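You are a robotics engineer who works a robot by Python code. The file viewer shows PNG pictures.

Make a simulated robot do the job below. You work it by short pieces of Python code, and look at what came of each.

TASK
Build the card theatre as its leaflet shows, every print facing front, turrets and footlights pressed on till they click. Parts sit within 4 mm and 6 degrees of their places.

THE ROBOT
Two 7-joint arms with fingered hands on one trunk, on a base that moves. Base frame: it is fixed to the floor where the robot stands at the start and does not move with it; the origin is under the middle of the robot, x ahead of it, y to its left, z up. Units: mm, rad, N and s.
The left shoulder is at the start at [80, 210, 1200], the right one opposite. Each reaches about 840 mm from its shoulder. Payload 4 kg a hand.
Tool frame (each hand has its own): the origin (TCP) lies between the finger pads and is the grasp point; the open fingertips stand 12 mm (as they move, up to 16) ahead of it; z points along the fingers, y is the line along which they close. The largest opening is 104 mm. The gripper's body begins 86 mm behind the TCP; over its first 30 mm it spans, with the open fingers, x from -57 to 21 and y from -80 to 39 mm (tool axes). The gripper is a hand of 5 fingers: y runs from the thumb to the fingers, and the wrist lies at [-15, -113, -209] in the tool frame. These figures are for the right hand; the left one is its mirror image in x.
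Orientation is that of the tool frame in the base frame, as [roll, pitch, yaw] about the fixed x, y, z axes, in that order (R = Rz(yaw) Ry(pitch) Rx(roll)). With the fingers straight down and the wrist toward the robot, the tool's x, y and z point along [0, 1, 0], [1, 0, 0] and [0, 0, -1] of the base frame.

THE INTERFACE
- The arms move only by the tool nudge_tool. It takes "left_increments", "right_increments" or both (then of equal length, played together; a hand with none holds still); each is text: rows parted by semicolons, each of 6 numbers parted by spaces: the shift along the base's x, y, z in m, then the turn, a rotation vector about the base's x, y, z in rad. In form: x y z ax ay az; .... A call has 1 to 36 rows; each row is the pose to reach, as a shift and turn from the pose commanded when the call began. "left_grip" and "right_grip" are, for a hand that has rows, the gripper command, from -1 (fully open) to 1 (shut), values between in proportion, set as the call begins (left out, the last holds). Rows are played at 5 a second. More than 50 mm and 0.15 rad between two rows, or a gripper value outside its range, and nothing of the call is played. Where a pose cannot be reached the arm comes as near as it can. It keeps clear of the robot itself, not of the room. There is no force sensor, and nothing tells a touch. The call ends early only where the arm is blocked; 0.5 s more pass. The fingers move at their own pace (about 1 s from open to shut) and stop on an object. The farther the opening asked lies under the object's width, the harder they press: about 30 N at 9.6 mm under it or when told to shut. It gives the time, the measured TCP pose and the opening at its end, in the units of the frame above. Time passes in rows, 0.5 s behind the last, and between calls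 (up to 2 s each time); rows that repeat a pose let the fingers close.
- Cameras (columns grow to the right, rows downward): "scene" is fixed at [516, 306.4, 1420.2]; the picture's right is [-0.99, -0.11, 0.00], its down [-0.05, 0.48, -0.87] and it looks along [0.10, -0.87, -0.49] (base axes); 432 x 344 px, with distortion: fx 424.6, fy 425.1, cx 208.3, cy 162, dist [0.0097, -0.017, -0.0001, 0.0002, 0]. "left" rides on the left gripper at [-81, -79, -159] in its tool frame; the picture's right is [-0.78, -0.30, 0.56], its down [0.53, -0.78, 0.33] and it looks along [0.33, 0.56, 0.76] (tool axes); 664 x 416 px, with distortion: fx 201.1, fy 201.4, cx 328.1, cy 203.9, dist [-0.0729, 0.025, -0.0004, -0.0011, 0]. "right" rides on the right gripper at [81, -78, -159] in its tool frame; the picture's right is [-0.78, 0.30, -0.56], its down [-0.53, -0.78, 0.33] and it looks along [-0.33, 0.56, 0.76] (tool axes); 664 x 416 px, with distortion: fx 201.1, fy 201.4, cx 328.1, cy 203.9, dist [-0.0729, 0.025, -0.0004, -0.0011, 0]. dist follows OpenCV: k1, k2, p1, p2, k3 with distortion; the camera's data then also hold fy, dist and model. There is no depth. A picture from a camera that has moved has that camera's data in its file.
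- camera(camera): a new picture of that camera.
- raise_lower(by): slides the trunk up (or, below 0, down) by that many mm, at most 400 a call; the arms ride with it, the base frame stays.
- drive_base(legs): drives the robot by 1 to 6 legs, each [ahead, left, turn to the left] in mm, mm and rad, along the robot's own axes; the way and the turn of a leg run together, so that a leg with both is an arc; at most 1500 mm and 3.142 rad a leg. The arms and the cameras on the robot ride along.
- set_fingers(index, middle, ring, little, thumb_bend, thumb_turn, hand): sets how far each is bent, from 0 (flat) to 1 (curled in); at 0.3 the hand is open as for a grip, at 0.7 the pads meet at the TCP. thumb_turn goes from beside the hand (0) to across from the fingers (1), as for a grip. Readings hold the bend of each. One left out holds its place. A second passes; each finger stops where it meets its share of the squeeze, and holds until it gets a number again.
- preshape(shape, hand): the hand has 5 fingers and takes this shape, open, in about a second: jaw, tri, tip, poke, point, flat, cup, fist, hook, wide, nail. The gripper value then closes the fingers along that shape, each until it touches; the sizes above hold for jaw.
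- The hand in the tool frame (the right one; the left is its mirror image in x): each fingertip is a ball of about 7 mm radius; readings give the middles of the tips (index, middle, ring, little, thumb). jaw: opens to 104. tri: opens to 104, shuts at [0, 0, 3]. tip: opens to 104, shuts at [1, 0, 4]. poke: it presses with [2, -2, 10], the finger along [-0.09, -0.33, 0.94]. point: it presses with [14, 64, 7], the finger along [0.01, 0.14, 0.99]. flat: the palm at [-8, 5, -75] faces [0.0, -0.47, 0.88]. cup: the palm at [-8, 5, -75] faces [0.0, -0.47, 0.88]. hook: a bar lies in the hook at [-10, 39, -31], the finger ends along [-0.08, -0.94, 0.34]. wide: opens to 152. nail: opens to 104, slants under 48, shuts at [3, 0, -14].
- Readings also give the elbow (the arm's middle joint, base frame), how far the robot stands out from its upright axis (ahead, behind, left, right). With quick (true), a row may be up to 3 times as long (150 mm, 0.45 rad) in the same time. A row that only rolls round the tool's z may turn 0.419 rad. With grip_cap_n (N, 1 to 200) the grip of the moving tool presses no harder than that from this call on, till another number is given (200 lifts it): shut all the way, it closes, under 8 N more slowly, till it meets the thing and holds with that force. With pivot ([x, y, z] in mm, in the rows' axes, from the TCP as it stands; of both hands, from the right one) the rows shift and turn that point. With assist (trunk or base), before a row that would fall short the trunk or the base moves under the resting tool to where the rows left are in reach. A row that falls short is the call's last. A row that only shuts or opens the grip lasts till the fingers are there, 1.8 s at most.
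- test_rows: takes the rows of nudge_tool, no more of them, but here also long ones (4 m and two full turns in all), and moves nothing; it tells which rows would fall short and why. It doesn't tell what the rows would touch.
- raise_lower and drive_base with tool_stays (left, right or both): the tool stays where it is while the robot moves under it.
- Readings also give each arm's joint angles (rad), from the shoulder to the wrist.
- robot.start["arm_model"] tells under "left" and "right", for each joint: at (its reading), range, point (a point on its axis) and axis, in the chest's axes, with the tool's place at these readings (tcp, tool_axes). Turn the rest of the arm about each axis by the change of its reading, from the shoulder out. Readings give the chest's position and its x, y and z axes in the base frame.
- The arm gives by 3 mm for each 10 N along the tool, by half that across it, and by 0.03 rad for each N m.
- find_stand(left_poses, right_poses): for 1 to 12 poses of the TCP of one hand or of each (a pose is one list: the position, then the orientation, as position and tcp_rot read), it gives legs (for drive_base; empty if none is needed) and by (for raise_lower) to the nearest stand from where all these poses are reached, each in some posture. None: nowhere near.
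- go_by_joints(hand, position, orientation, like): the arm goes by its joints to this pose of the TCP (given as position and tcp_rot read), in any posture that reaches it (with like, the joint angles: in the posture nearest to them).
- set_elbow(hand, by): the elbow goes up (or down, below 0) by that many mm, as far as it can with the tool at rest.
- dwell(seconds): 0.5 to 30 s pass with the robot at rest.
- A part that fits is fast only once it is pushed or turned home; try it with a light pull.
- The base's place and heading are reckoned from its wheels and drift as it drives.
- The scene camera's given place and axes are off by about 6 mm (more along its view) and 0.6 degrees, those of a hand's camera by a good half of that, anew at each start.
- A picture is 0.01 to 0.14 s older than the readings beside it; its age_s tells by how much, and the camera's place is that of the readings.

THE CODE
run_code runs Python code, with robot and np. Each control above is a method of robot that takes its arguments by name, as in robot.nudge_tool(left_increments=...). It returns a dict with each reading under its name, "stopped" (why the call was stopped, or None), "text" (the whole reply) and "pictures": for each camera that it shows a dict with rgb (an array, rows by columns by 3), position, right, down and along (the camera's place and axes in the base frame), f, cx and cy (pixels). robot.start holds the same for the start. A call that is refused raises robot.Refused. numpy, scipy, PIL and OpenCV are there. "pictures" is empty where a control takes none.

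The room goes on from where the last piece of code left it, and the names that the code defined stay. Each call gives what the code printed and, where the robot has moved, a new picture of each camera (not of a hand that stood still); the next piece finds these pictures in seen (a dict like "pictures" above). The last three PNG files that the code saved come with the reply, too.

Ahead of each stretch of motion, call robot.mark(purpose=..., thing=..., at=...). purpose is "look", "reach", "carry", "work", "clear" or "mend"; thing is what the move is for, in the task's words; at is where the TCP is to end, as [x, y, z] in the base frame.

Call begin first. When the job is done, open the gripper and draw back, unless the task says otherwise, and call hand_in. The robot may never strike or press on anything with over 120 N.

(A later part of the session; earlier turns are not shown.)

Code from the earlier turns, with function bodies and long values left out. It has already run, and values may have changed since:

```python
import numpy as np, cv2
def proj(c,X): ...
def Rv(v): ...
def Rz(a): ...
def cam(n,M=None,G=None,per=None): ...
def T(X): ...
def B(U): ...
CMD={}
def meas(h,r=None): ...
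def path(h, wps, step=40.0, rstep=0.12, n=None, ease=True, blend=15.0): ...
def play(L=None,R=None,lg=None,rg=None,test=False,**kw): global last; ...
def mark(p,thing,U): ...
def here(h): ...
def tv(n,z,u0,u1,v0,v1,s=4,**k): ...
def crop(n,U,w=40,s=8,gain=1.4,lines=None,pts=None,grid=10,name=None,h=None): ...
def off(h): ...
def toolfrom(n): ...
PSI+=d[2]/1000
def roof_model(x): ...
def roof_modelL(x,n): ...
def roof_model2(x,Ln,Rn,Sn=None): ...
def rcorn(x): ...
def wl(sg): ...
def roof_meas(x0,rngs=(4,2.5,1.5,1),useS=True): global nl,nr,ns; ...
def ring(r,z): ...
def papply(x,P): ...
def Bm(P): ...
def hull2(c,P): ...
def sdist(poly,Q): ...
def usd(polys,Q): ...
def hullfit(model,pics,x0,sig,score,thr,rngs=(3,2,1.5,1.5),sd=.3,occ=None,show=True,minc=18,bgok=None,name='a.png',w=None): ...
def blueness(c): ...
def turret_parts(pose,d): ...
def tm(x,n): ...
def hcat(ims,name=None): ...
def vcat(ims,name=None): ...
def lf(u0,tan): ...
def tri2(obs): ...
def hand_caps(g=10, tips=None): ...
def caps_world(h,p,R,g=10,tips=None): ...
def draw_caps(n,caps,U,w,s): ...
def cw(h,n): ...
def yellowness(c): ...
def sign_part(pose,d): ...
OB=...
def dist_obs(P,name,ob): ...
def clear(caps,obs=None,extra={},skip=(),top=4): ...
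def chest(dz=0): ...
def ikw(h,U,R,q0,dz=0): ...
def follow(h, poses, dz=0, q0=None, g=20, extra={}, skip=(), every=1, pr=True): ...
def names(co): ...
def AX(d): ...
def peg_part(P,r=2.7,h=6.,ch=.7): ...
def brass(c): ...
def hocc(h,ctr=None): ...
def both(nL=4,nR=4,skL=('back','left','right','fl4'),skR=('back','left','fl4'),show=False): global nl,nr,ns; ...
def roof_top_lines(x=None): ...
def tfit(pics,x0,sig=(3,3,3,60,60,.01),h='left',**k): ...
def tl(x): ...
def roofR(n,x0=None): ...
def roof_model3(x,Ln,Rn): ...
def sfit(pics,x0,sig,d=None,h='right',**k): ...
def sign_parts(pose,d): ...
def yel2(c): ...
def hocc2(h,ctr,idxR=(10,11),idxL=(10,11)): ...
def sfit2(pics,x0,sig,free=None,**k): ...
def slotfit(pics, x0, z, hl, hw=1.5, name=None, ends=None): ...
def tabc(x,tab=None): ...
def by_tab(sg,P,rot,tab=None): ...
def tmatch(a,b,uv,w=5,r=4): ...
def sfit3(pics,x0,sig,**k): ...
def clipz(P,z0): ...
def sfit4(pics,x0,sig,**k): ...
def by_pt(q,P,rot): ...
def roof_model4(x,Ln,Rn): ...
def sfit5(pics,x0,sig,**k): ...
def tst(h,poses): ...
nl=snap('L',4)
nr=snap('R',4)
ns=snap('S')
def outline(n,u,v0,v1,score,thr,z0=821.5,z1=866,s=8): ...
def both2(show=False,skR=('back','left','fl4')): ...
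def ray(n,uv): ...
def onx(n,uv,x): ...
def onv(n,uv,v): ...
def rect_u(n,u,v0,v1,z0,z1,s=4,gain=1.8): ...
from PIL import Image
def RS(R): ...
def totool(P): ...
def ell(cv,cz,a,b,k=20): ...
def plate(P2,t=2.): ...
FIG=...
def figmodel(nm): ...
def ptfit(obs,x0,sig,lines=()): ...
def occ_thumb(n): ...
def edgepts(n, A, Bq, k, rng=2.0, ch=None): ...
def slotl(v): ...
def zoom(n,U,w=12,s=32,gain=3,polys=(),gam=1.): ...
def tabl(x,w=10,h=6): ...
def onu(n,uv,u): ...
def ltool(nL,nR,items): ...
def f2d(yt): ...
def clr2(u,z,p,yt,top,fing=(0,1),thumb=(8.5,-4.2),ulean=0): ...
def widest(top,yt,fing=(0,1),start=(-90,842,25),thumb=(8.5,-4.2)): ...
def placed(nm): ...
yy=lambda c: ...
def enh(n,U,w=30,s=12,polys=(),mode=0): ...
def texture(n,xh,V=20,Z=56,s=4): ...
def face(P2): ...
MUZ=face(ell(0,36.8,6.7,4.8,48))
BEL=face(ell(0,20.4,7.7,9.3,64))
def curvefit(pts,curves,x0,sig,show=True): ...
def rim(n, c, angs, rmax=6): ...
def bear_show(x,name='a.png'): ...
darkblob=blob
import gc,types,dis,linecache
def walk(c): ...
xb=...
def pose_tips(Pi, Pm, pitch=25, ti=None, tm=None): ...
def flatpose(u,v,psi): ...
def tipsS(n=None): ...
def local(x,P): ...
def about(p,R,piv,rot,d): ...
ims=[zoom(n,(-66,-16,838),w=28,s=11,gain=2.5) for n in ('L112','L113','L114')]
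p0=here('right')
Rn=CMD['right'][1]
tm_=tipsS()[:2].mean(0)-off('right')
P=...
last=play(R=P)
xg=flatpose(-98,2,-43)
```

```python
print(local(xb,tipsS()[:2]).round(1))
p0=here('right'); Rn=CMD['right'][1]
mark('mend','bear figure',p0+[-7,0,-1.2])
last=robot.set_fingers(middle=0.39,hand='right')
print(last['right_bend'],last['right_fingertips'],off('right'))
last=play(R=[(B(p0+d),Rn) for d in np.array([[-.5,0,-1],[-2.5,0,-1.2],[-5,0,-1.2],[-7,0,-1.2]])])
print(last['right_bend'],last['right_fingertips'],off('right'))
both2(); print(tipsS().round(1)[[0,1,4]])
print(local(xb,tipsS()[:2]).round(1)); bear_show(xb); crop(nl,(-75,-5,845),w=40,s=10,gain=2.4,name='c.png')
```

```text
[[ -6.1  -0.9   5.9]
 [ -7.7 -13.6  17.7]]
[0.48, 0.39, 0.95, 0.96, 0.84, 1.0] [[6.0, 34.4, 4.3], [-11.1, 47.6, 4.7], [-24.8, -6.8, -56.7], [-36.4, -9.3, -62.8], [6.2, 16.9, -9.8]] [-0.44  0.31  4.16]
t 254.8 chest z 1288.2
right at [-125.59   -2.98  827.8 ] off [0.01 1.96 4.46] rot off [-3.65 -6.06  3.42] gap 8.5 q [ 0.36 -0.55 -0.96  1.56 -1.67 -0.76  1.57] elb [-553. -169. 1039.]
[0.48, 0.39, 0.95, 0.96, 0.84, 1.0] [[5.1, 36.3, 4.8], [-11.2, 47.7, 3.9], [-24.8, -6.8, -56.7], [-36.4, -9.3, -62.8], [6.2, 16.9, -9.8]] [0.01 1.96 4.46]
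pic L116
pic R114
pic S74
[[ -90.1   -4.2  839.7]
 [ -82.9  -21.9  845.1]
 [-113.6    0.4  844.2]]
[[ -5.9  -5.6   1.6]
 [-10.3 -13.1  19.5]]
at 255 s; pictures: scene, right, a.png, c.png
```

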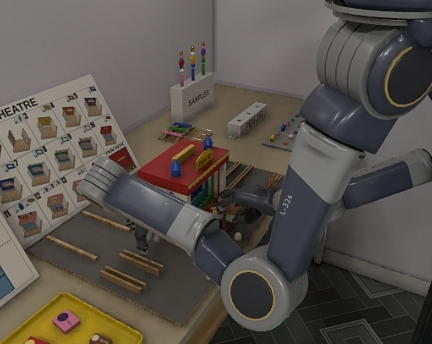

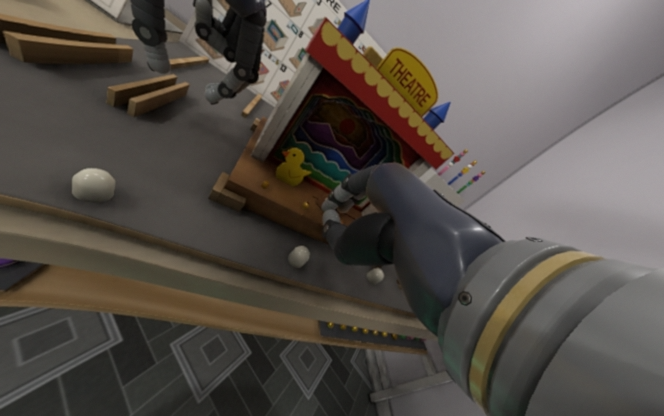

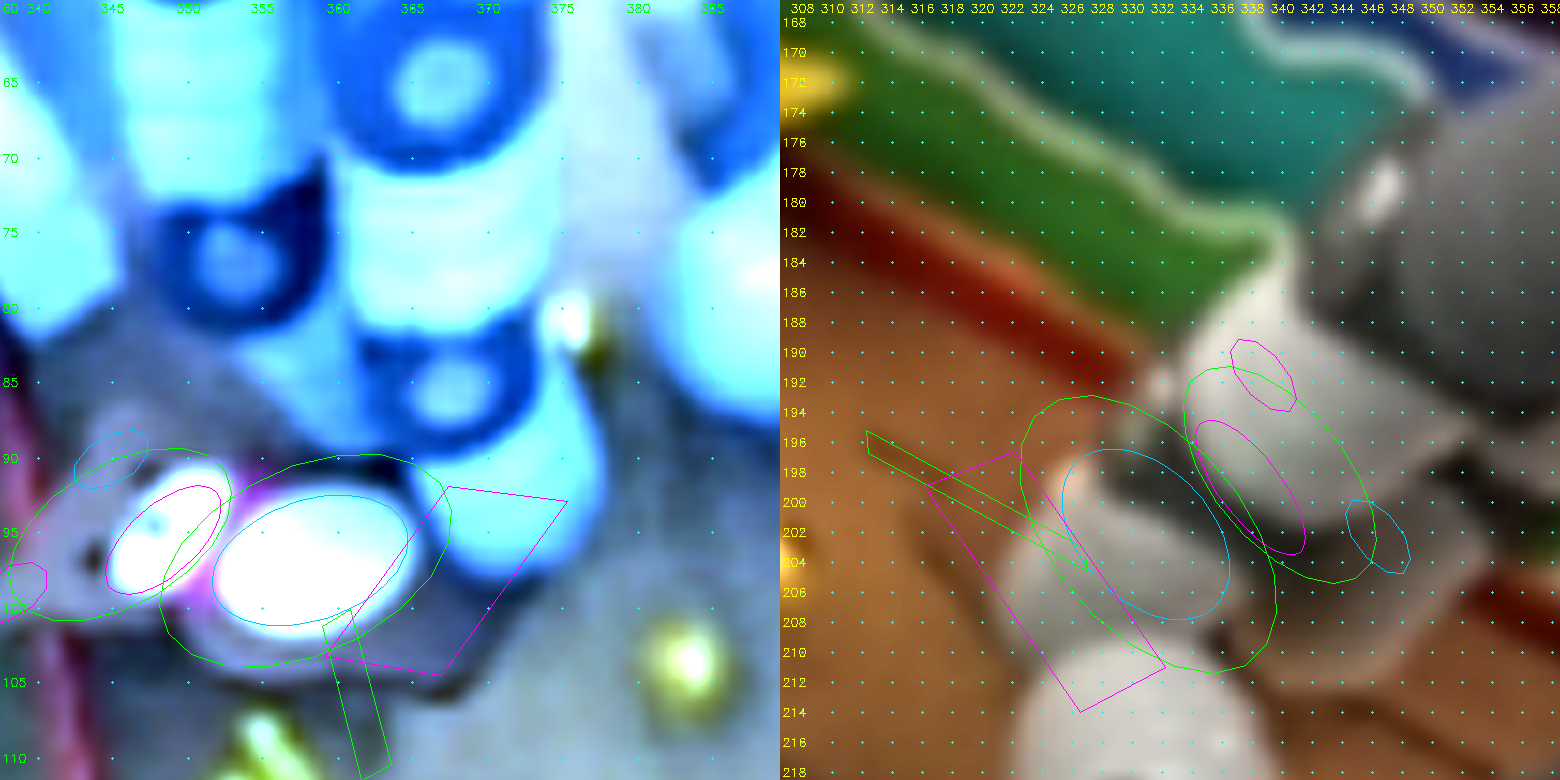

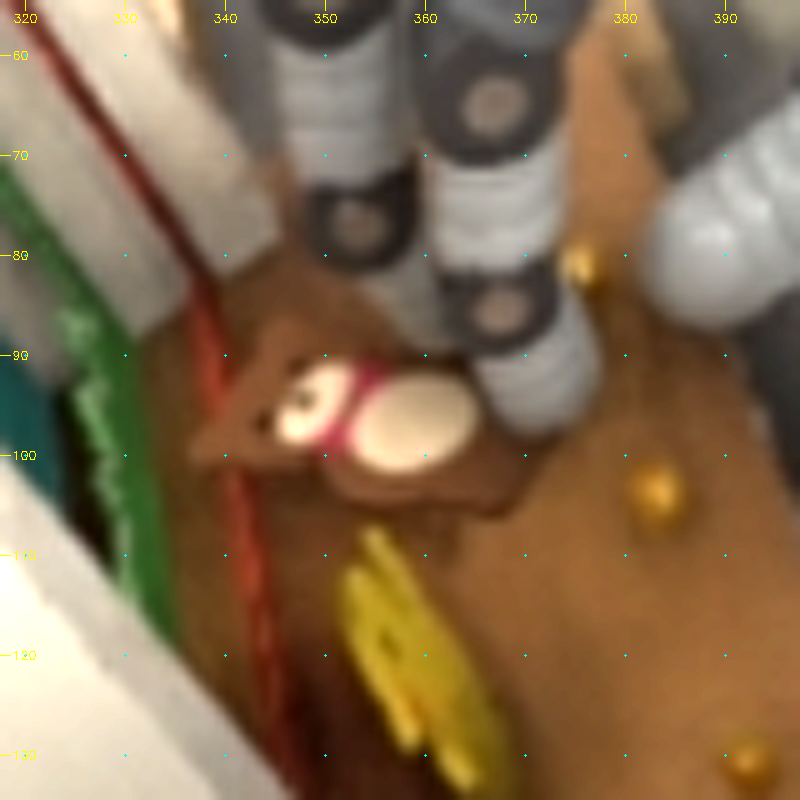

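```python
TH=np.array([6.0,17,-9.6]); IX=np.array([6.3,52,4.]); AXM=(TH+IX)/2
e2=(IX-TH)/np.linalg.norm(IX-TH); e1=np.array([1.,0,0]); e1-=e2*(e1@e2); e1/=np.linalg.norm(e1); PF=np.c_[e1,e2,np.cross(e1,e2)]   # pinch frame in the tool
def epose(C,yaw,tilt,lean=0):
    # pinch axis (thumb->index) level, heading yaw from +u; tilt: wrist swung to the index side
    y=np.array([np.cos(np.radians(yaw)),np.sin(np.radians(yaw)),0]); z=np.array([0,0,-1.]); F=np.c_[np.cross(y,z),y,z]
    F=Rv(F[:,0]*np.radians(lean))@F; F=Rv(-F[:,1]*np.radians(tilt))@F
    R=F@PF.T; return np.array(C,float)-R@AXM,Rz(PSI)@R
def mycaps(U,R,iy=52,mid='curl'):
    k=(iy-19)/12.5; f=lambda q:np.array(U)+RS(R)@np.array(q,float)
    L=[((6.3,iy,4),(7,29.4+9.5*k,-10),7,7.8),((7,29.4+9.5*k,-10),(8,35+6.3*k,-35),7.8,9),((8,35+6.3*k,-35),(9,31,-78),9,10.5),
       ((-10,-7,-57),(-10,0,-36),7,8),((-10,0,-36),(-10,29,-32),8,9.5),((-10,29,-32),(-10,35,-80),9.5,10.5),
       ((-25,2,-40),(-26,27,-35),8,9),((-26,27,-35),(-28,33,-79),9,10.5),((-38,0,-46),(-41,22,-44),7.5,8.5),((-41,22,-44),(-46,28,-82),8.5,10.5),
       (TH,(5,2,-26),7.5,10),((5,2,-26),(1,-25,-64),10,17),((7,25,-92),(0,-45,-118),14,24),((-15,25,-92),(-15,-45,-118),14,24),((-44,22,-92),(-32,-45,-118),14,24),
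       ((1,-25,-64),(-8,-45,-110),17,24),((-15,-50,-125),(-15,-83,-169),32,36),((-15,-83,-169),(-15,-113,-209),40,50),((86,-86,-170),(88,-89,-174),27,27),((20,-85,-170),(86,-86,-170),15,15)]
    return [(f(a),f(b),r1,r2) for a,b,r1,r2 in L]
C0=papply(xb,(0,0,21)); C0[2]=839.5; print(C0)
OB2=dict(OB); OB2['body']=([-49,-72.5,833],[60,72.5,840]); OB2['green']=([-34,-72,833],[60,72,950]); OB2['prosL']=([-49,56,833],[-47,72,950]); OB2['prosR']=([-49,-72,833],[-47,-56,950]); OB2['prosT']=([-49,-72,922],[-47,72,950])
OB2['duck']=([-73,27,833],[-68,64,872]); OB2['mat']=([-195,-600,760],[240,600,811.4])
for k,v in enumerate((65.8,21.9,-21.9,-65.8)): OB2['peg%d'%(k+1)]=([-101.3,v-2.7,832],[-95.9,v+2.7,838.5])
OB2['fl2']=([-155,10,811],[-139,26,829]); OB2['fl3']=([-145,-91,811],[-129,-75,829]); OB2['crab']=([-136,-226,811],[-130,-189,857])
for b0 in (0,10,20):
    U_,R_=epose(C0,47,b0); print(b0,U_.round(1),RS(R_)[:,2].round(2),clear(mycaps(U_,R_,58),OB2,top=6))
for g in (60,75,90):
    U_,R_=epose((-71.8,0,847),90,g); print(g,U_.round(1),RS(R_)[:,2].round(2),clear(mycaps(U_,R_),OB2,top=6))
    print(tst('right',[epose(C0,47,10),epose((-90,-5,880),70,40),(U_,R_)])[:600])
```

```text
[-71.34 -13.16 839.5 ]
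0 [-88.3 -40.  824.4] [ 0.25  0.26 -0.93] [(-12.2, 'wallR', 'l2'), (-2.1, 'prosR', 'l2'), (-1.1, 'body', 'i1'), (-0.8, 'stage', 't1'), (2.9, 'peg3', 't1'), (3.5, 'prosT', 'l2')]
10 [-86.4 -41.7 825.6] [ 0.37  0.15 -0.92] [(-0.8, 'body', 'i1'), (-0.8, 'stage', 't1'), (-0.4, 'wallR', 'l2'), (2.4, 'peg3', 't1'), (2.7, 'prosR', 'l1'), (3.5, 'roof', 'palm')]
20 [-84.8 -43.3 827.3] [ 0.48  0.05 -0.87] [(-0.8, 'stage', 't1'), (-0.6, 'body', 'i1'), (1.9, 'peg3', 't1'), (8.5, 'prosR', 'l1'), (8.5, 'wallR', 'l1'), (9.1, 'roof', 'l2')]
60 [-55.8 -31.2 844.6] [ 0.81  0.36 -0.46] [(-1.1, 'mat', 'cam'), (1.2, 'duck', 'i1'), (6.7, 'stage', 't1'), (9.8, 'peg4', 't2'), (11.2, 'peg2', 'i2'), (14.4, 'peg3', 't1')]
every row is in reach
right fingertips at the last pose, as now bent (base frame): [[588.0, -501.0, 846.0], [597.0, -494.0, 863.0], [545.0, -549.0, 892.0], [544.0, -554.0, 904.0], [574.0, -520.0, 849.0]]
75 [-55.7 -31.2 848.8] [ 0.9   0.36 -0.24] [(-20.8, 'mat', 'cam'), (1.2, 'duck', 'i1'), (3.8, 'peg4', 't2'), (6.7, 'stage', 't1'), (6.8, 'peg2', 'i2'), (12.9, 'peg3', 't1')]
every row is in reach
right fingertips at the last pose, as now bent (base frame): [[589.0, -501.0, 847.0], [594.0, -492.0, 865.0], [535.0, -545.0, 887.0], [532.0, -548.0, 899.0], [574.0, -520.0, 849.0]]
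90 [-56.7 -31.2 852.9] [0.93 0.36 0.  ] [(-32.8, 'mat', 'cam'), (-3.2, 'peg4', 't2'), (1.2, 'duck', 'i1'), (1.2, 'fl3', 'palm'), (1.7, 'stage', 't2'), (2.4, 'peg2', 'i2')]
every row is in reach
right fingertips at the last pose, as now bent (base frame): [[589.0, -501.0, 849.0], [590.0, -490.0, 866.0], [527.0, -541.0, 879.0], [521.0, -543.0, 890.0], [574.0, -520.0, 849.0]]
at 255 s; pictures: scene
```

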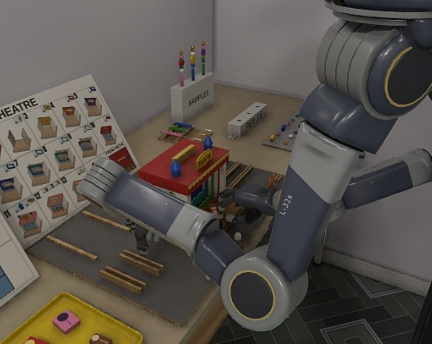

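```python
def onz(n,uv,z):
    o_,d=ray(n,uv); o2=T(o_); d2=Rz(PSI).T@d; return (o2+d2*(z-o2[2])/d2[2]).round(1)
im=tv('R104',809,-260,-100,-260,200,s=3); im2=tv('L106',809,-260,-100,-260,200,s=3)
print(type(im))
try: Image.fromarray(np.vstack([np.array(im),np.array(im2)])).save('b.png')
except Exception as e: print(e)
Ua,Ra=epose(C0+[-38,4,42],47,17); p0=here('right'); Rn=CMD['right'][1]
P=[(B(p0+[0,0,7]),Rn)]; c_=CMD['right']; CMD['right']=P[0]; P+=path('right',[(Ua,Ra)],rstep=.13); CMD['right']=c_
for p,R in P: print(T(p).round(0),clear(caps_world('right',T(p),R,10,np.array(last['right_fingertips'])),OB2,top=2))
```

```text
<class 'numpy.ndarray'>
[-126.   -5.  830.] [(2.2, 'stage', 'i1'), (8.0, 'peg3', 'i1')]
[-125.   -7.  833.] [(4.5, 'stage', 'i1'), (8.9, 'peg3', 'i1')]
[-125.  -11.  837.] [(9.0, 'stage', 'i1'), (11.3, 'peg3', 'i1')]
[-125.  -15.  842.] [(13.3, 'stage', 'i1'), (14.0, 'peg3', 'i1')]
[-125.  -19.  846.] [(17.0, 'peg3', 'i1'), (17.4, 'stage', 'i1')]
[-124.  -23.  851.] [(20.0, 'peg3', 'i1'), (21.4, 'stage', 'i1')]
[-124.  -27.  855.] [(23.1, 'peg3', 'i1'), (24.5, 'duck', 'i1')]
[-124.  -31.  860.] [(26.1, 'peg3', 'i1'), (26.9, 'duck', 'i1')]
[-124.  -35.  864.] [(28.9, 'peg3', 'i1'), (30.2, 'duck', 'i1')]
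[-123.  -37.  867.] [(30.9, 'peg3', 'i1'), (31.5, 'roof', 'm2')]
[-123.  -39.  869.] [(31.7, 'roof', 'm2'), (31.9, 'peg3', 'i1')]
at 255 s; pictures: b.png
```

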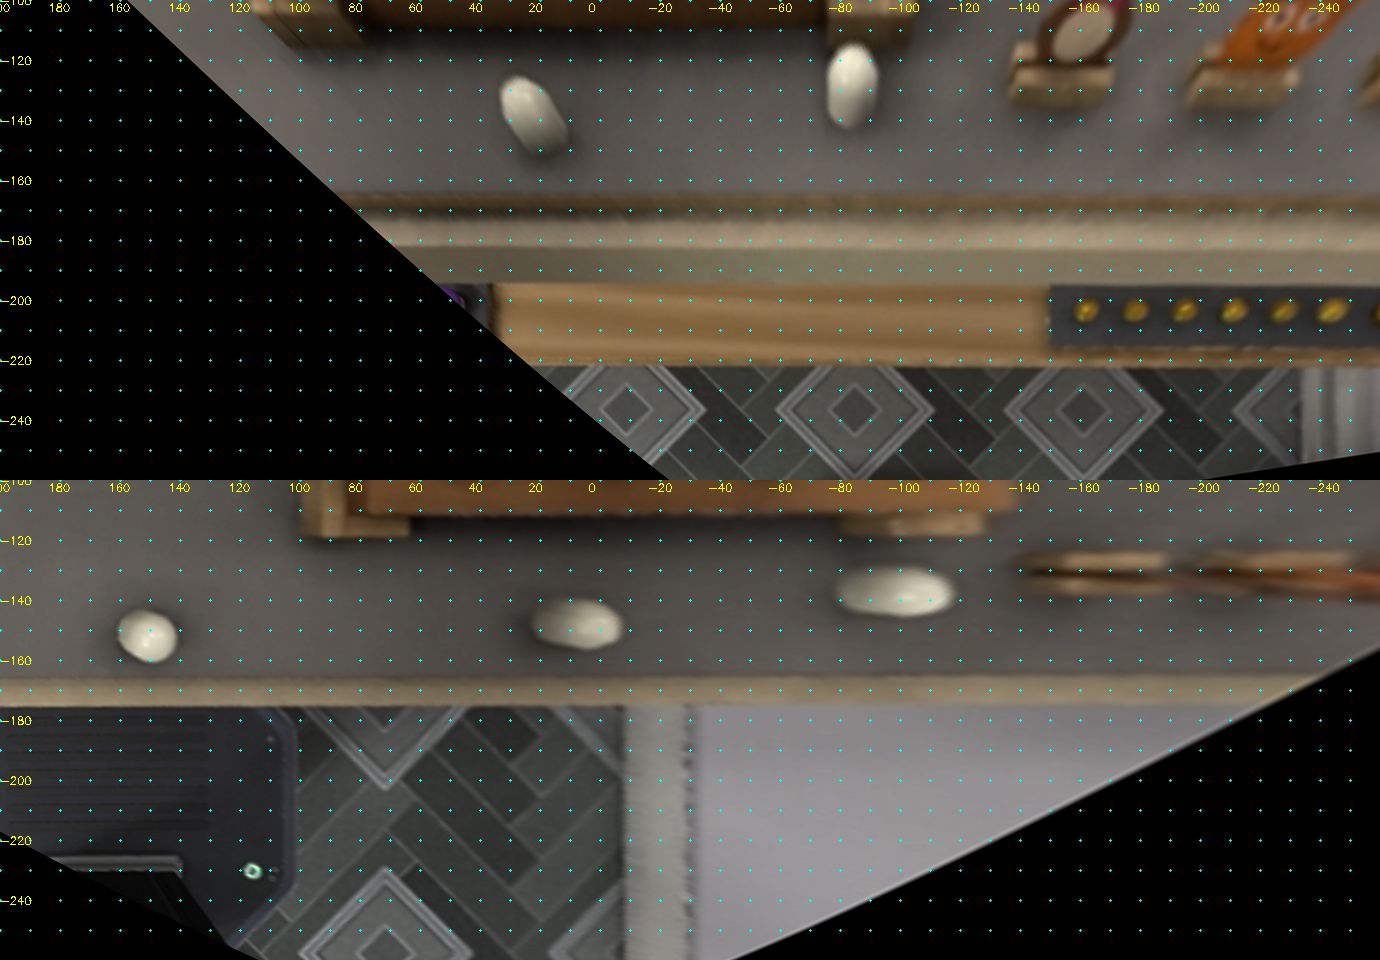

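```python
OB2['mat']=([-164.5,-600,790],[240,600,811.4]); OB2['table']=([-175,-600,770],[400,600,803])
print((Ua+RS(Ra)@[0,-60,2]).round(0))
mark('mend','bear figure',Ua)
last=play(R=P,grip_cap_n=30)
print(last['right_shape'],last['right_bend'])
last=robot.preshape(shape='tip',hand='right'); print(last['right_bend'],last['right_fingertips'])
last=robot.set_fingers(thumb_bend=0.835,index=0.29,hand='right'); print(last['right_bend'],last['right_fingertips'])
both2(show=True); crop(nl,(-100,-15,880),w=70,s=6,gain=2,name='c.png'); crop(nr,(-90,-10,860),w=60,s=7,gain=2,name='a.png')
```

```text
[-156.  -84.  846.]
t 257.3 chest z 1289.4
right at [-124.28  -37.59  871.2 ] off [-1.03  1.24  2.42] rot off [-0.54  1.47 -1.39] gap 6.0 q [-1.02 -0.55  0.29  1.97 -0.11 -0.41 -0.04] elb [-490. -354. 1043.]
fingers [0.5, 0.39, 0.95, 0.96, 0.84, 1.0]
[0.32, 0.9, 0.95, 0.96, 0.34, 0.98] [[0.3, 57.7, 2.6], [-9.2, -4.0, -42.3], [-24.8, -6.8, -56.7], [-36.4, -9.3, -62.8], [0.6, -58.3, 2.4]]
[0.29, 0.93, 0.95, 0.96, 0.87, 0.94] [[7.1, 62.2, 1.0], [-8.8, -3.4, -46.7], [-24.8, -6.8, -56.7], [-36.0, -8.3, -62.4], [8.7, 14.7, -8.0]]
pic L117
pic R115
pic S75
L117 per [ 0.04 -0.71 -0.56  2.32  0.86 -0.35] fl1:2/0.6 fl2:2/0.4 fl3:2/0.3 peg1:2/0.1 peg2:2/0.2 peg3:2/0.2 peg4:2/0.2 front:8/0.4 left:3/0.5 fs-1:2/0.1 fe-1-1:1/0.2 fe-11:1/0.0
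R115 per [ 1.8   1.46  0.52 -3.36  4.04 -0.73] fl1:2/1.4 fl2:2/0.3 fl3:2/0.1 peg1:2/0.2 peg2:2/0.2 peg3:2/0.3 front:7/0.3
at 260 s; pictures: scene, right, c.png, a.png
```

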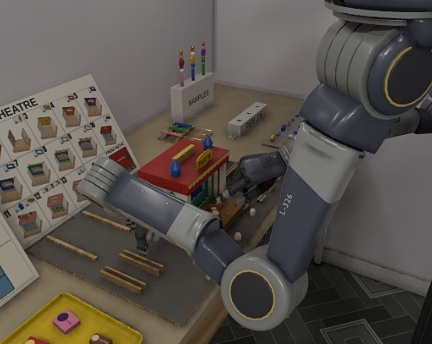

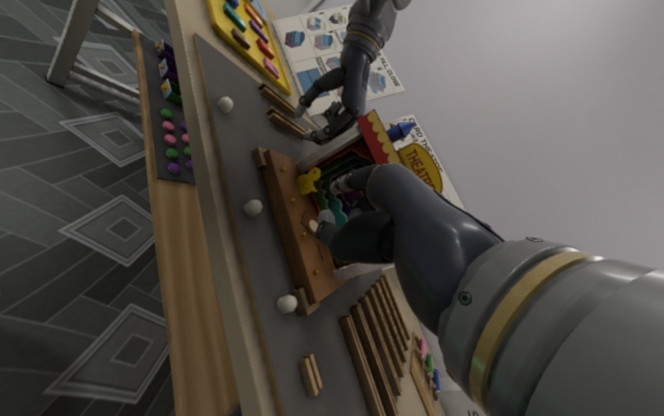

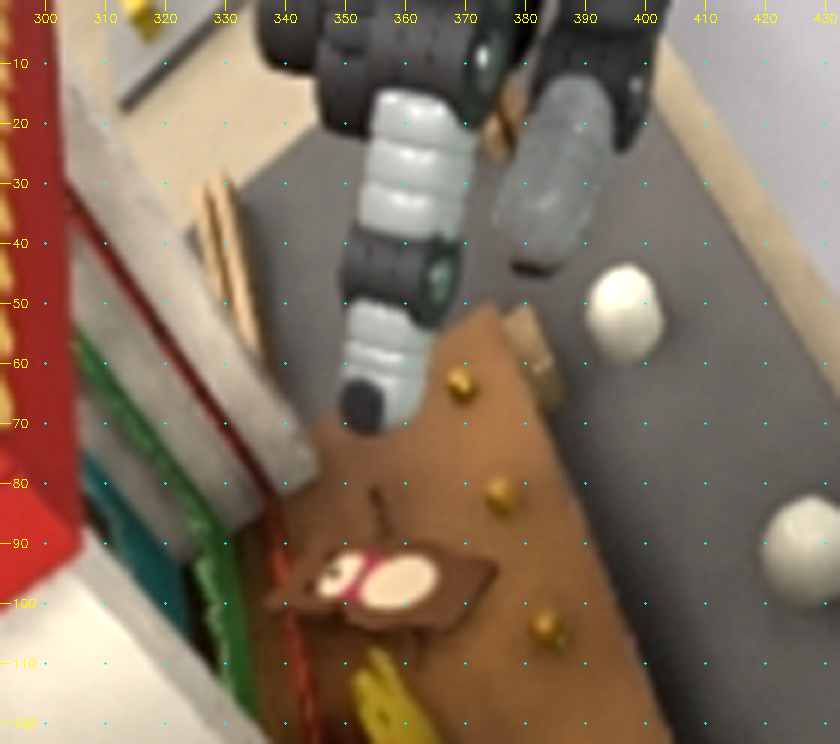

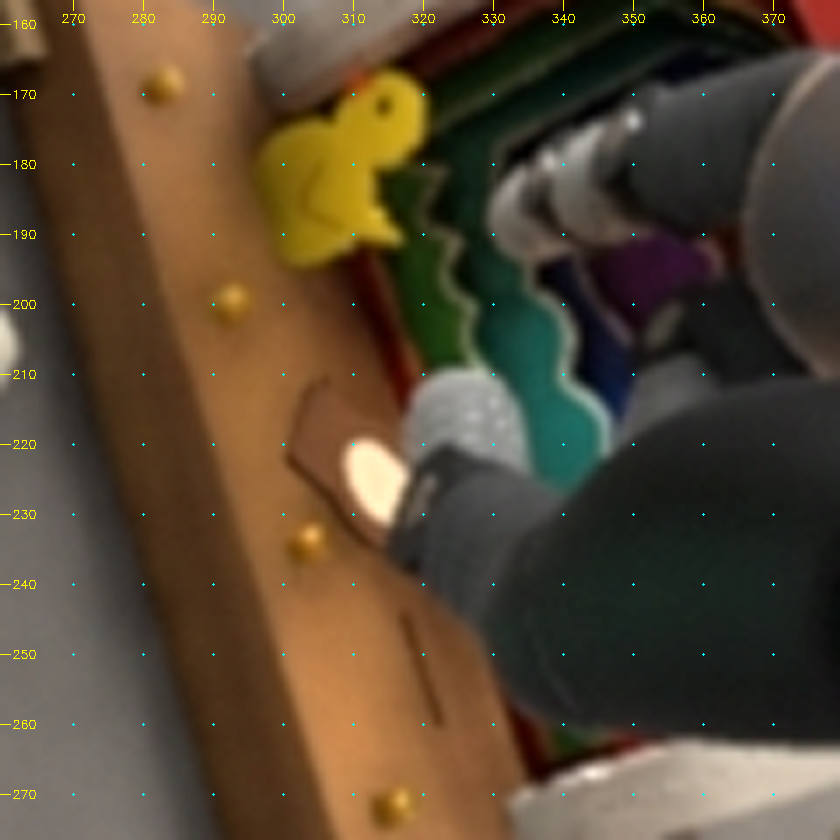

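```python
bR=rim(nr,(313.5,225.3),list(range(90,330,20)),rmax=10); bL=rim(nl,(358.7,96.5),list(range(-110,150,15)),rmax=10)
mL=rim(nl,(347,97),[90,135,180],rmax=5)
print(darkblob(nl,(348,95),1.6),darkblob(nl,(343.7,97.3),1.6))
xb=curvefit([(nl,face((0,38.7))[0],darkblob(nl,(348,95),1.6),.4),(nl,face((4.5,42.8))[0],darkblob(nl,(343.7,97.3),1.6),.5),(nr,face((10,0))[0],(304.3,211),1),(nr,face((-10,0))[0],(301,221.7),.8),(nl,face((10,0))[0],(367.7,103.8),.8),(nl,face((-10,0))[0],(375.2,93.3),.8)],[(nr,BEL,bR,.4),(nl,BEL,bL,.3),(nl,MUZ,mL,.5)],xb,[9,9,5,600,600,600])
Rb=Rv(xb[3:6]/1000); print(Rb.round(2))
for nm,q in dict(tabL=(0,10,0),tabR=(0,-10,0),bL=(0,12.7,20),bR=(0,-12.7,20),head=(0,0,42),earL=(0,8.5,52),earR=(0,-8.5,52)).items(): print(nm,papply(xb,q).round(1))
bear_show(xb)
print(tipsS().round(1), proj(cam(nl),Bm(tipsS()[[0,4]])).round(1), proj(cam(nr),Bm(tipsS()[[0,4]])).round(1))
```

```text
[347.02  92.2 ] [343.84  97.49]
x [ -87.     1.6  834.7  641.1 1326.4 -528. ] 
sd [ 0.4  0.4  0.4 23.6 20.3 22.2] 
res [ 2.2  6.7 -0.2 -1.2  0.7 -0.3 -0.2  0.4 -0.5  1.1  0.9 -0.3 -0.3  0.5  0.5  0.2  0.3 -0.4  0.   0.3  0.5  0.6 -0.1 -0.3 -0.3 -0.1  0.   0.2  0.2 -0.1 -0.7
 -0.5 -0.3 -0.3 -0.3  0.1  0.8  0.3  0.4 -0.1 -0.6 -0.4  0.5 -1.  -1.3 -0.   0.1  0.1  0.  -0.  -0. ]
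[[ 0.17  0.68  0.71]
 [ 0.01  0.72 -0.69]
 [-0.98  0.13  0.12]]
tabL [-80.2   8.8 836. ]
tabR [-93.8  -5.6 833.4]
bL [-64.1  -3.1 838.7]
bR [-81.5 -21.4 835.5]
head [-57.2 -27.6 839.7]
earL [-44.3 -28.4 842. ]
earR [-55.9 -40.6 839.8]
[[ -91.6   10.8  890.7]
 [-139.5  -51.9  915.3]
 [-134.9  -65.7  927.7]
 [-130.6  -74.7  935.6]
 [-123.8  -24.1  881.9]] [[355.7  63. ]
 [381.2  33.9]] [[336.3 189.9]
 [327.2 221.9]]
at 260 s; pictures: a.png
```

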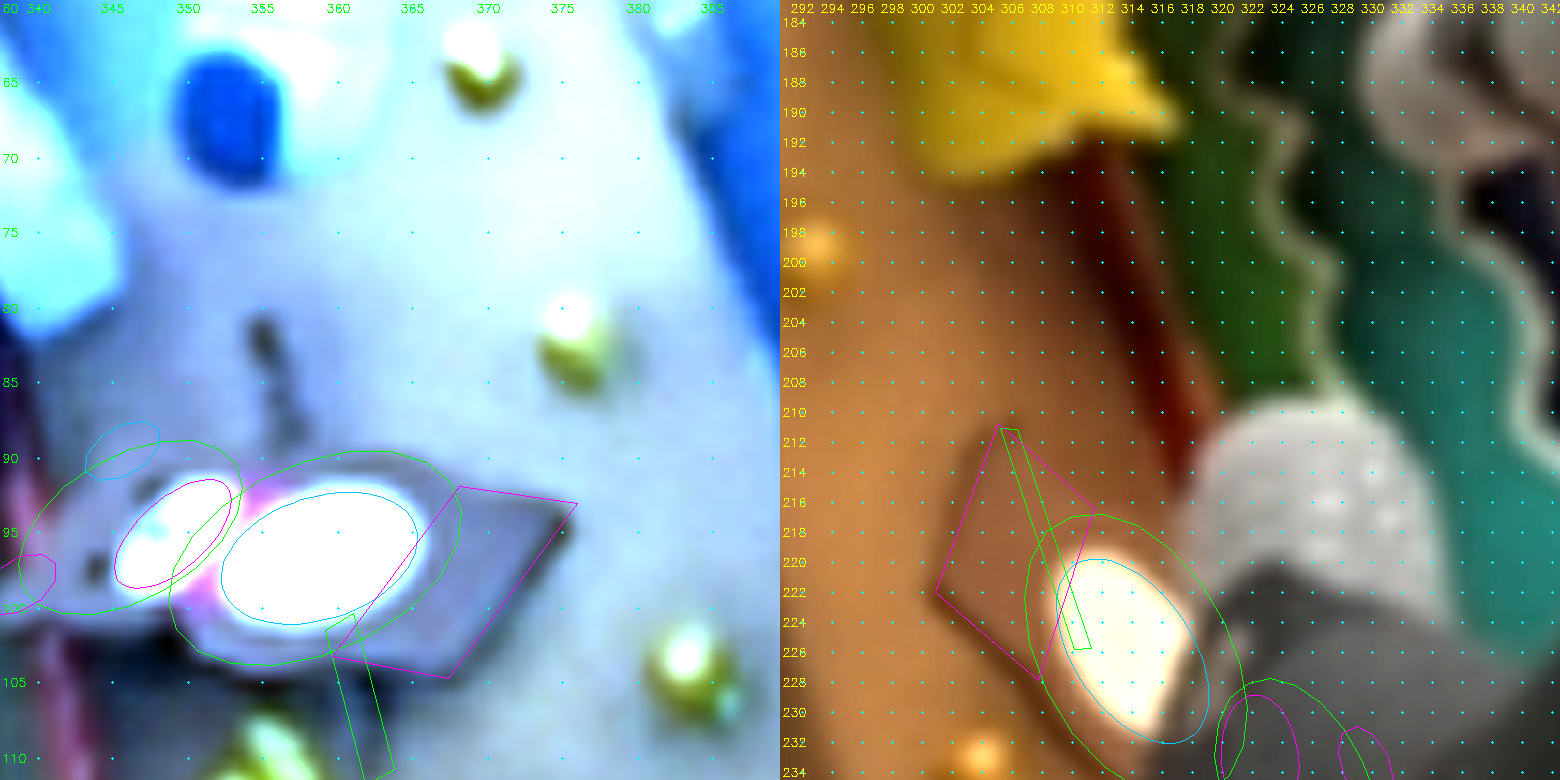

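```python
tp=tipsS()
def ballring(n,C,r):
    c=T(cam(n)['position']); d=(C-c)/np.linalg.norm(C-c); a=np.cross(d,[0,0,1.]); a/=np.linalg.norm(a); b=np.cross(d,a); t=np.linspace(0,2*np.pi,40)[:,None]
    return C+r*(np.cos(t)*a+np.sin(t)*b)
rows=[]
for k in (0,4):
    rows.append(np.hstack([zoom(n,tp[k],w=16,s=18,gain=2,polys=[ballring(n,tp[k],7)]) for n in (nl,nr,ns)]))
Image.fromarray(np.vstack(rows)).save('a.png')
```

```text
at 260 s; pictures: a.png
```

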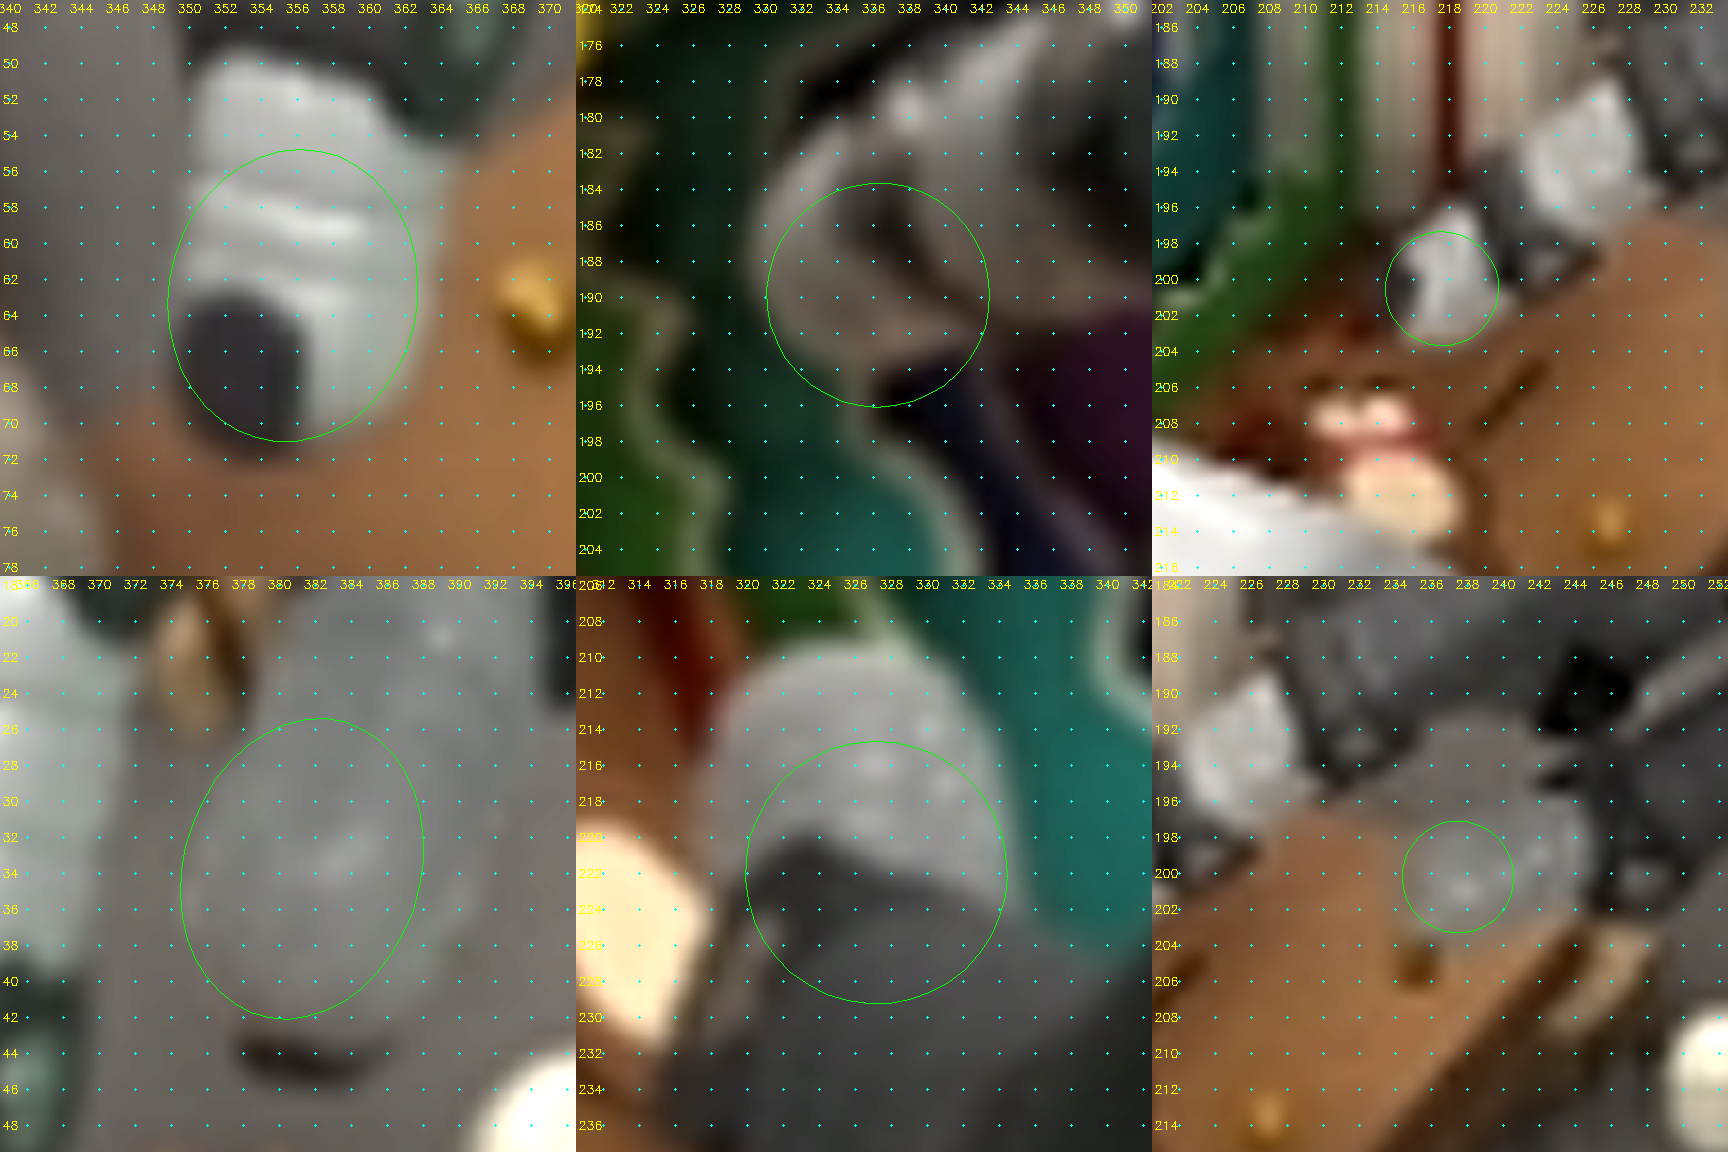

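```python
pT,RT=toolfrom(nr); Rs=RS(RT); pS=T(pT); print(pS,T(meas('right')[0]))
Xi=tri2([(nl,np.array((356.3,63.8))),(nr,np.array((335.3,187.7))),(ns,np.array((217.6,200.7)))]); Xt=tri2([(nl,np.array((381.7,35.3))),(nr,np.array((325.5,217.3))),(ns,np.array((237,200.8)))])
print(totool(Xi),totool(Xt),Xi-tp[0],Xt-tp[4])
print(onz(nl,(381,44),875))
```

```text
[-122.66  -40.32  872.23] [-124.37  -37.63  871.1 ]
[-92.2  13.2 891. ] [ 0.2 -0.1  0.2  0.1 -0.3  0.3]
[-124.   -19.6  882.3] [ 0.4  0.1  0.4  0.1 -0.3  0.2]
[ 9.  63.8  0.7] [11.7 18.1 -8.2] [-0.58  2.44  0.29] [-0.16  4.5   0.46]
[-120.   -20.3  875. ]
at 260 s; pictures: none, as the robot has not moved
```

```python
pm,Rm_=meas('right'); Rm_=RS(Rm_); pm=T(pm)
TH=Rm_.T@(Xt-pm); IXo=Rm_.T@(Xi-pm); IX=IXo+[0,-7.6,2.0]; print(TH,IXo,IX)
AXM=(TH+IX)/2; e2=(IX-TH)/np.linalg.norm(IX-TH); e1=np.array([1.,0,0]); e1-=e2*(e1@e2); e1/=np.linalg.norm(e1); PF=np.c_[e1,e2,np.cross(e1,e2)]
ax=Rb[:,1].copy(); ax[2]=0; ax/=np.linalg.norm(ax); Cb=papply(xb,(0,0,20.3)); print(Cb,np.degrees(np.arctan2(ax[1],ax[0])))
Cp=Cb-ax*4.6; Cp[2]=840.8
for b0 in (15,20,25):
    U_,R_=epose(Cp,46.7,b0,lean=-.6); f=lambda q:(U_+RS(R_)@q).round(1)
    print(b0,U_.round(1),'thumb',f(TH),'index open',f(IXo),'shut',f(IX),clear(mycaps(U_,R_,63),OB2,top=7))
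for g in (60,66,72):
    U_,R_=epose((-71.8,0,847),90,g); print(g,U_.round(1),clear(mycaps(U_,R_,56),OB2,top=6))
```

```text
[ 8.36 17.51 -8.55] [ 5.57 63.16  0.29] [ 5.57 55.56  2.29]
[-72.58 -12.5  837.12] 46.528933029397756
15 [-89.8 -48.8 830.3] thumb [-89.3 -30.3 840.6] index open [-58.6   4.5 844.8] shut [-62.1  -1.4 841. ] [(0.3, 'stage', 't1'), (0.7, 'roof', 'palm'), (1.4, 'peg3', 't1'), (2.0, 'body', 'i1'), (3.5, 'wallR', 'l1'), (5.3, 'prosR', 'l1'), (9.3, 'prosT', 'l2')]
20 [-89.2 -49.4 831.4] thumb [-89.3 -30.3 840.6] index open [-58.9   4.7 844.7] shut [-62.1  -1.4 841. ] [(0.3, 'stage', 't1'), (1.4, 'peg3', 't1'), (2.0, 'body', 'i1'), (4.4, 'roof', 'l2'), (7.6, 'wallR', 'l1'), (8.4, 'prosR', 'l1'), (13.8, 'prosT', 'l2')]
25 [-88.6 -49.9 832.6] thumb [-89.3 -30.3 840.6] index open [-59.1   4.9 844.5] shut [-62.1  -1.4 841. ] [(0.3, 'stage', 't1'), (1.4, 'peg3', 't1'), (2.0, 'body', 'i1'), (7.8, 'roof', 'l2'), (11.9, 'prosR', 'l1'), (12.0, 'wallR', 'l1'), (13.2, 'duck', 'i2')]
60 [-55.8 -33.7 848.6] [(-0.7, 'duck', 'i1'), (5.8, 'stage', 'i1'), (10.3, 'peg2', 'i2'), (15.6, 'body', 'i1'), (15.9, 'peg3', 't1'), (16.4, 'peg4', 't2')]
66 [-56.1 -33.7 850.3] [(-0.7, 'duck', 'i1'), (5.9, 'stage', 'i1'), (8.5, 'peg2', 'i2'), (14.1, 'peg4', 't2'), (15.2, 'peg3', 't1'), (15.5, 'body', 'i1')]
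72 [-56.5 -33.7 851.9] [(-0.7, 'duck', 'i1'), (6.0, 'stage', 'i1'), (6.6, 'peg2', 'i2'), (11.7, 'peg4', 't2'), (14.4, 'peg3', 't1'), (15.4, 'body', 'i1')]
at 260 s; pictures: none, as the robot has not moved
```

```python
Cp=Cb-ax*4.0+Rb[:,2]*.5; Cp[2]=840.8
Ue,Re=epose(Cp,46.7,22,lean=-.6); o=np.array([-1.8,1.6,1.3])
P=path('right',[(Ue-o+[-14,0,13],Re),(Ue-o+[0,0,7],Re)],step=12)
for p,R in P: print(T(p).round(0),clear(mycaps(T(p)+o,R,63),OB2,top=3))
mark('mend','bear figure',Ue)
last=play(R=P,grip_cap_n=5)
print(last['right_shape'],last['right_bend'],last['right_fingertips'],off('right'))
def tips2():
    pm,Rm_=meas('right'); return T(pm)+RS(Rm_)@TH,T(pm)+RS(Rm_)@IXo
both2(show=True); tt,ti=tips2(); print(tt,ti)
Image.fromarray(np.hstack([zoom(n,Cb+[0,0,6],w=32,s=12,gain=2.2,polys=[ballring(n,tt,7.7),ballring(n,ti,6.8),papply(xb,face(np.r_[FIG['bear'][3],FIG['bear'][3][:1]]))]) for n in (nl,nr)])).save('a.png')
```

```text
[-120.  -41.  865.] [(16.2, 'duck', 'i1'), (29.3, 'roof', 'l2'), (35.9, 'peg3', 't1')]
[-113.  -45.  857.] [(12.2, 'duck', 'i1'), (23.7, 'roof', 'l2'), (25.1, 'peg3', 't1')]
[-105.  -48.  849.] [(12.9, 'duck', 'i1'), (14.8, 'peg3', 't1'), (18.1, 'roof', 'l2')]
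[-97. -51. 842.] [(7.4, 'peg3', 't1'), (11.4, 'roof', 'l2'), (12.0, 'stage', 't1')]
[-90. -51. 839.] [(5.0, 'roof', 'l2'), (5.1, 'peg3', 't1'), (8.2, 'body', 'i1')]
[-86. -51. 838.] [(1.7, 'roof', 'l2'), (4.4, 'body', 'i1'), (5.4, 'peg3', 't1')]
Traceback (most recent call last):
  File "code236", line 6, in <module>
    last=play(R=P,grip_cap_n=5)
TypeError: 'list' object is not callable
at 260 s; pictures: none, as the robot has not moved
```

```python
fs=[f for f in gc.get_objects() if isinstance(f,types.FunctionType) and f.__name__=='rows']; print(fs)
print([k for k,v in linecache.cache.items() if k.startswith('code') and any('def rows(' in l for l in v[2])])
import re
defs={}
for k,v in linecache.cache.items():
    if k.startswith('code') and k[4:].isdigit():
        for m in re.finditer(r'^def (\w+)\(',''.join(v[2]),re.M): defs.setdefault(m.group(1),[]).append(int(k[4:]))
print([ (k,v) for k,v in defs.items() if not callable(globals().get(k))])
print([ (k,v) for k,v in defs.items() if max(v)>=190 and min(v)<190])
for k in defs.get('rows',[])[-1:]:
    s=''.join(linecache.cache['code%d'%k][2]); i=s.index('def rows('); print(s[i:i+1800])
```

```text
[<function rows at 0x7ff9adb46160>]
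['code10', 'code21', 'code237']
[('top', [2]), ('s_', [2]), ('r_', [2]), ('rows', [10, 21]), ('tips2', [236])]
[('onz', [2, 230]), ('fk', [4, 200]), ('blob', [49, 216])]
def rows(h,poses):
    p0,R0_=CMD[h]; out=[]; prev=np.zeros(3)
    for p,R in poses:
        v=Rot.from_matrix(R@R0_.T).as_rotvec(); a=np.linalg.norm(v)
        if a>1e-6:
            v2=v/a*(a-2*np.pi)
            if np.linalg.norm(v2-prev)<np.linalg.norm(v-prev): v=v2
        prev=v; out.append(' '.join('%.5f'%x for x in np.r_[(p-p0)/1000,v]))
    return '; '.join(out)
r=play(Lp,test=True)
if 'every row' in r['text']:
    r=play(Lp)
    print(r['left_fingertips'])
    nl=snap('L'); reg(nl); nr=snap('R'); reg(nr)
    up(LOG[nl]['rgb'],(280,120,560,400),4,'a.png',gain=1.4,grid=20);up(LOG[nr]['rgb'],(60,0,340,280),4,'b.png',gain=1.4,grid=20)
at 260 s; pictures: none, as the robot has not moved
```

```python
rows=fs[0]; del fs
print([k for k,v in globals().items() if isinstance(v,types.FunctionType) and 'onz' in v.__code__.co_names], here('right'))
P=path('right',[(Ue-o+[-16,0,12],Re),(Ue-o+[-3,0,6],Re)],step=12)
for p,R in P[-2:]: print(T(p).round(0),clear(mycaps(T(p)+o,R,63),OB2,top=3))
mark('mend','bear figure',Ue)
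last=play(R=P,grip_cap_n=5)
print(last['right_shape'],last['right_bend'],last['right_fingertips'],off('right'))
def tips2():
    pm,Rm_=meas('right'); return T(pm)+RS(Rm_)@TH,T(pm)+RS(Rm_)@IXo
both2(show=True); tt,ti=tips2(); print(tt,ti)
def pinchshow(x,name='a.png',ti_=None):
    tt,ti=tips2(); ti=ti if ti_ is None else ti_
    Image.fromarray(np.hstack([zoom(n,(tt+ti)/2,w=32,s=12,gain=2.2,polys=[ballring(n,tt,7.7),ballring(n,ti,6.8),papply(x,face(np.r_[FIG['bear'][3],FIG['bear'][3][:1]]))]) for n in (nl,nr)])).save(name)
pinchshow(xb); crop(nl,(-70,-30,900),w=70,s=6,gain=2,name='c.png')
```

```text
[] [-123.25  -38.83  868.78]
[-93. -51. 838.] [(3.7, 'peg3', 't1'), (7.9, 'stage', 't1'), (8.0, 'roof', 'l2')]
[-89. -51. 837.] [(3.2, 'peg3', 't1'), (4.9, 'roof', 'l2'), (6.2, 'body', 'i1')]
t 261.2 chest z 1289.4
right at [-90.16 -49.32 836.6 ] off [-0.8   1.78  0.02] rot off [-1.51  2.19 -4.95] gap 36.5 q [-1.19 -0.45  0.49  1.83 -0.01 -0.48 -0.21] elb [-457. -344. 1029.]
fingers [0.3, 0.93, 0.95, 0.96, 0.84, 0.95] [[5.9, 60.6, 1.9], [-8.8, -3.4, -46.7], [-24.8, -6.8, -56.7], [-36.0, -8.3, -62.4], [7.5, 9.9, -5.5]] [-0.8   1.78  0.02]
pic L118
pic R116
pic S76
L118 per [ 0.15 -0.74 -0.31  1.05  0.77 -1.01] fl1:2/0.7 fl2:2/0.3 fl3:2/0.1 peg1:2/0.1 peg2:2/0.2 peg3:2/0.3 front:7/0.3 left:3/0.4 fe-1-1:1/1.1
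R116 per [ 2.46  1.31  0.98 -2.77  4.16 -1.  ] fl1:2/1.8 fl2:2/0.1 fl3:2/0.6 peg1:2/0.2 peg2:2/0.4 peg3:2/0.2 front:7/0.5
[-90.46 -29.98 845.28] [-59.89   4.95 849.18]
at 261 s; pictures: scene, right, a.png, c.png
```

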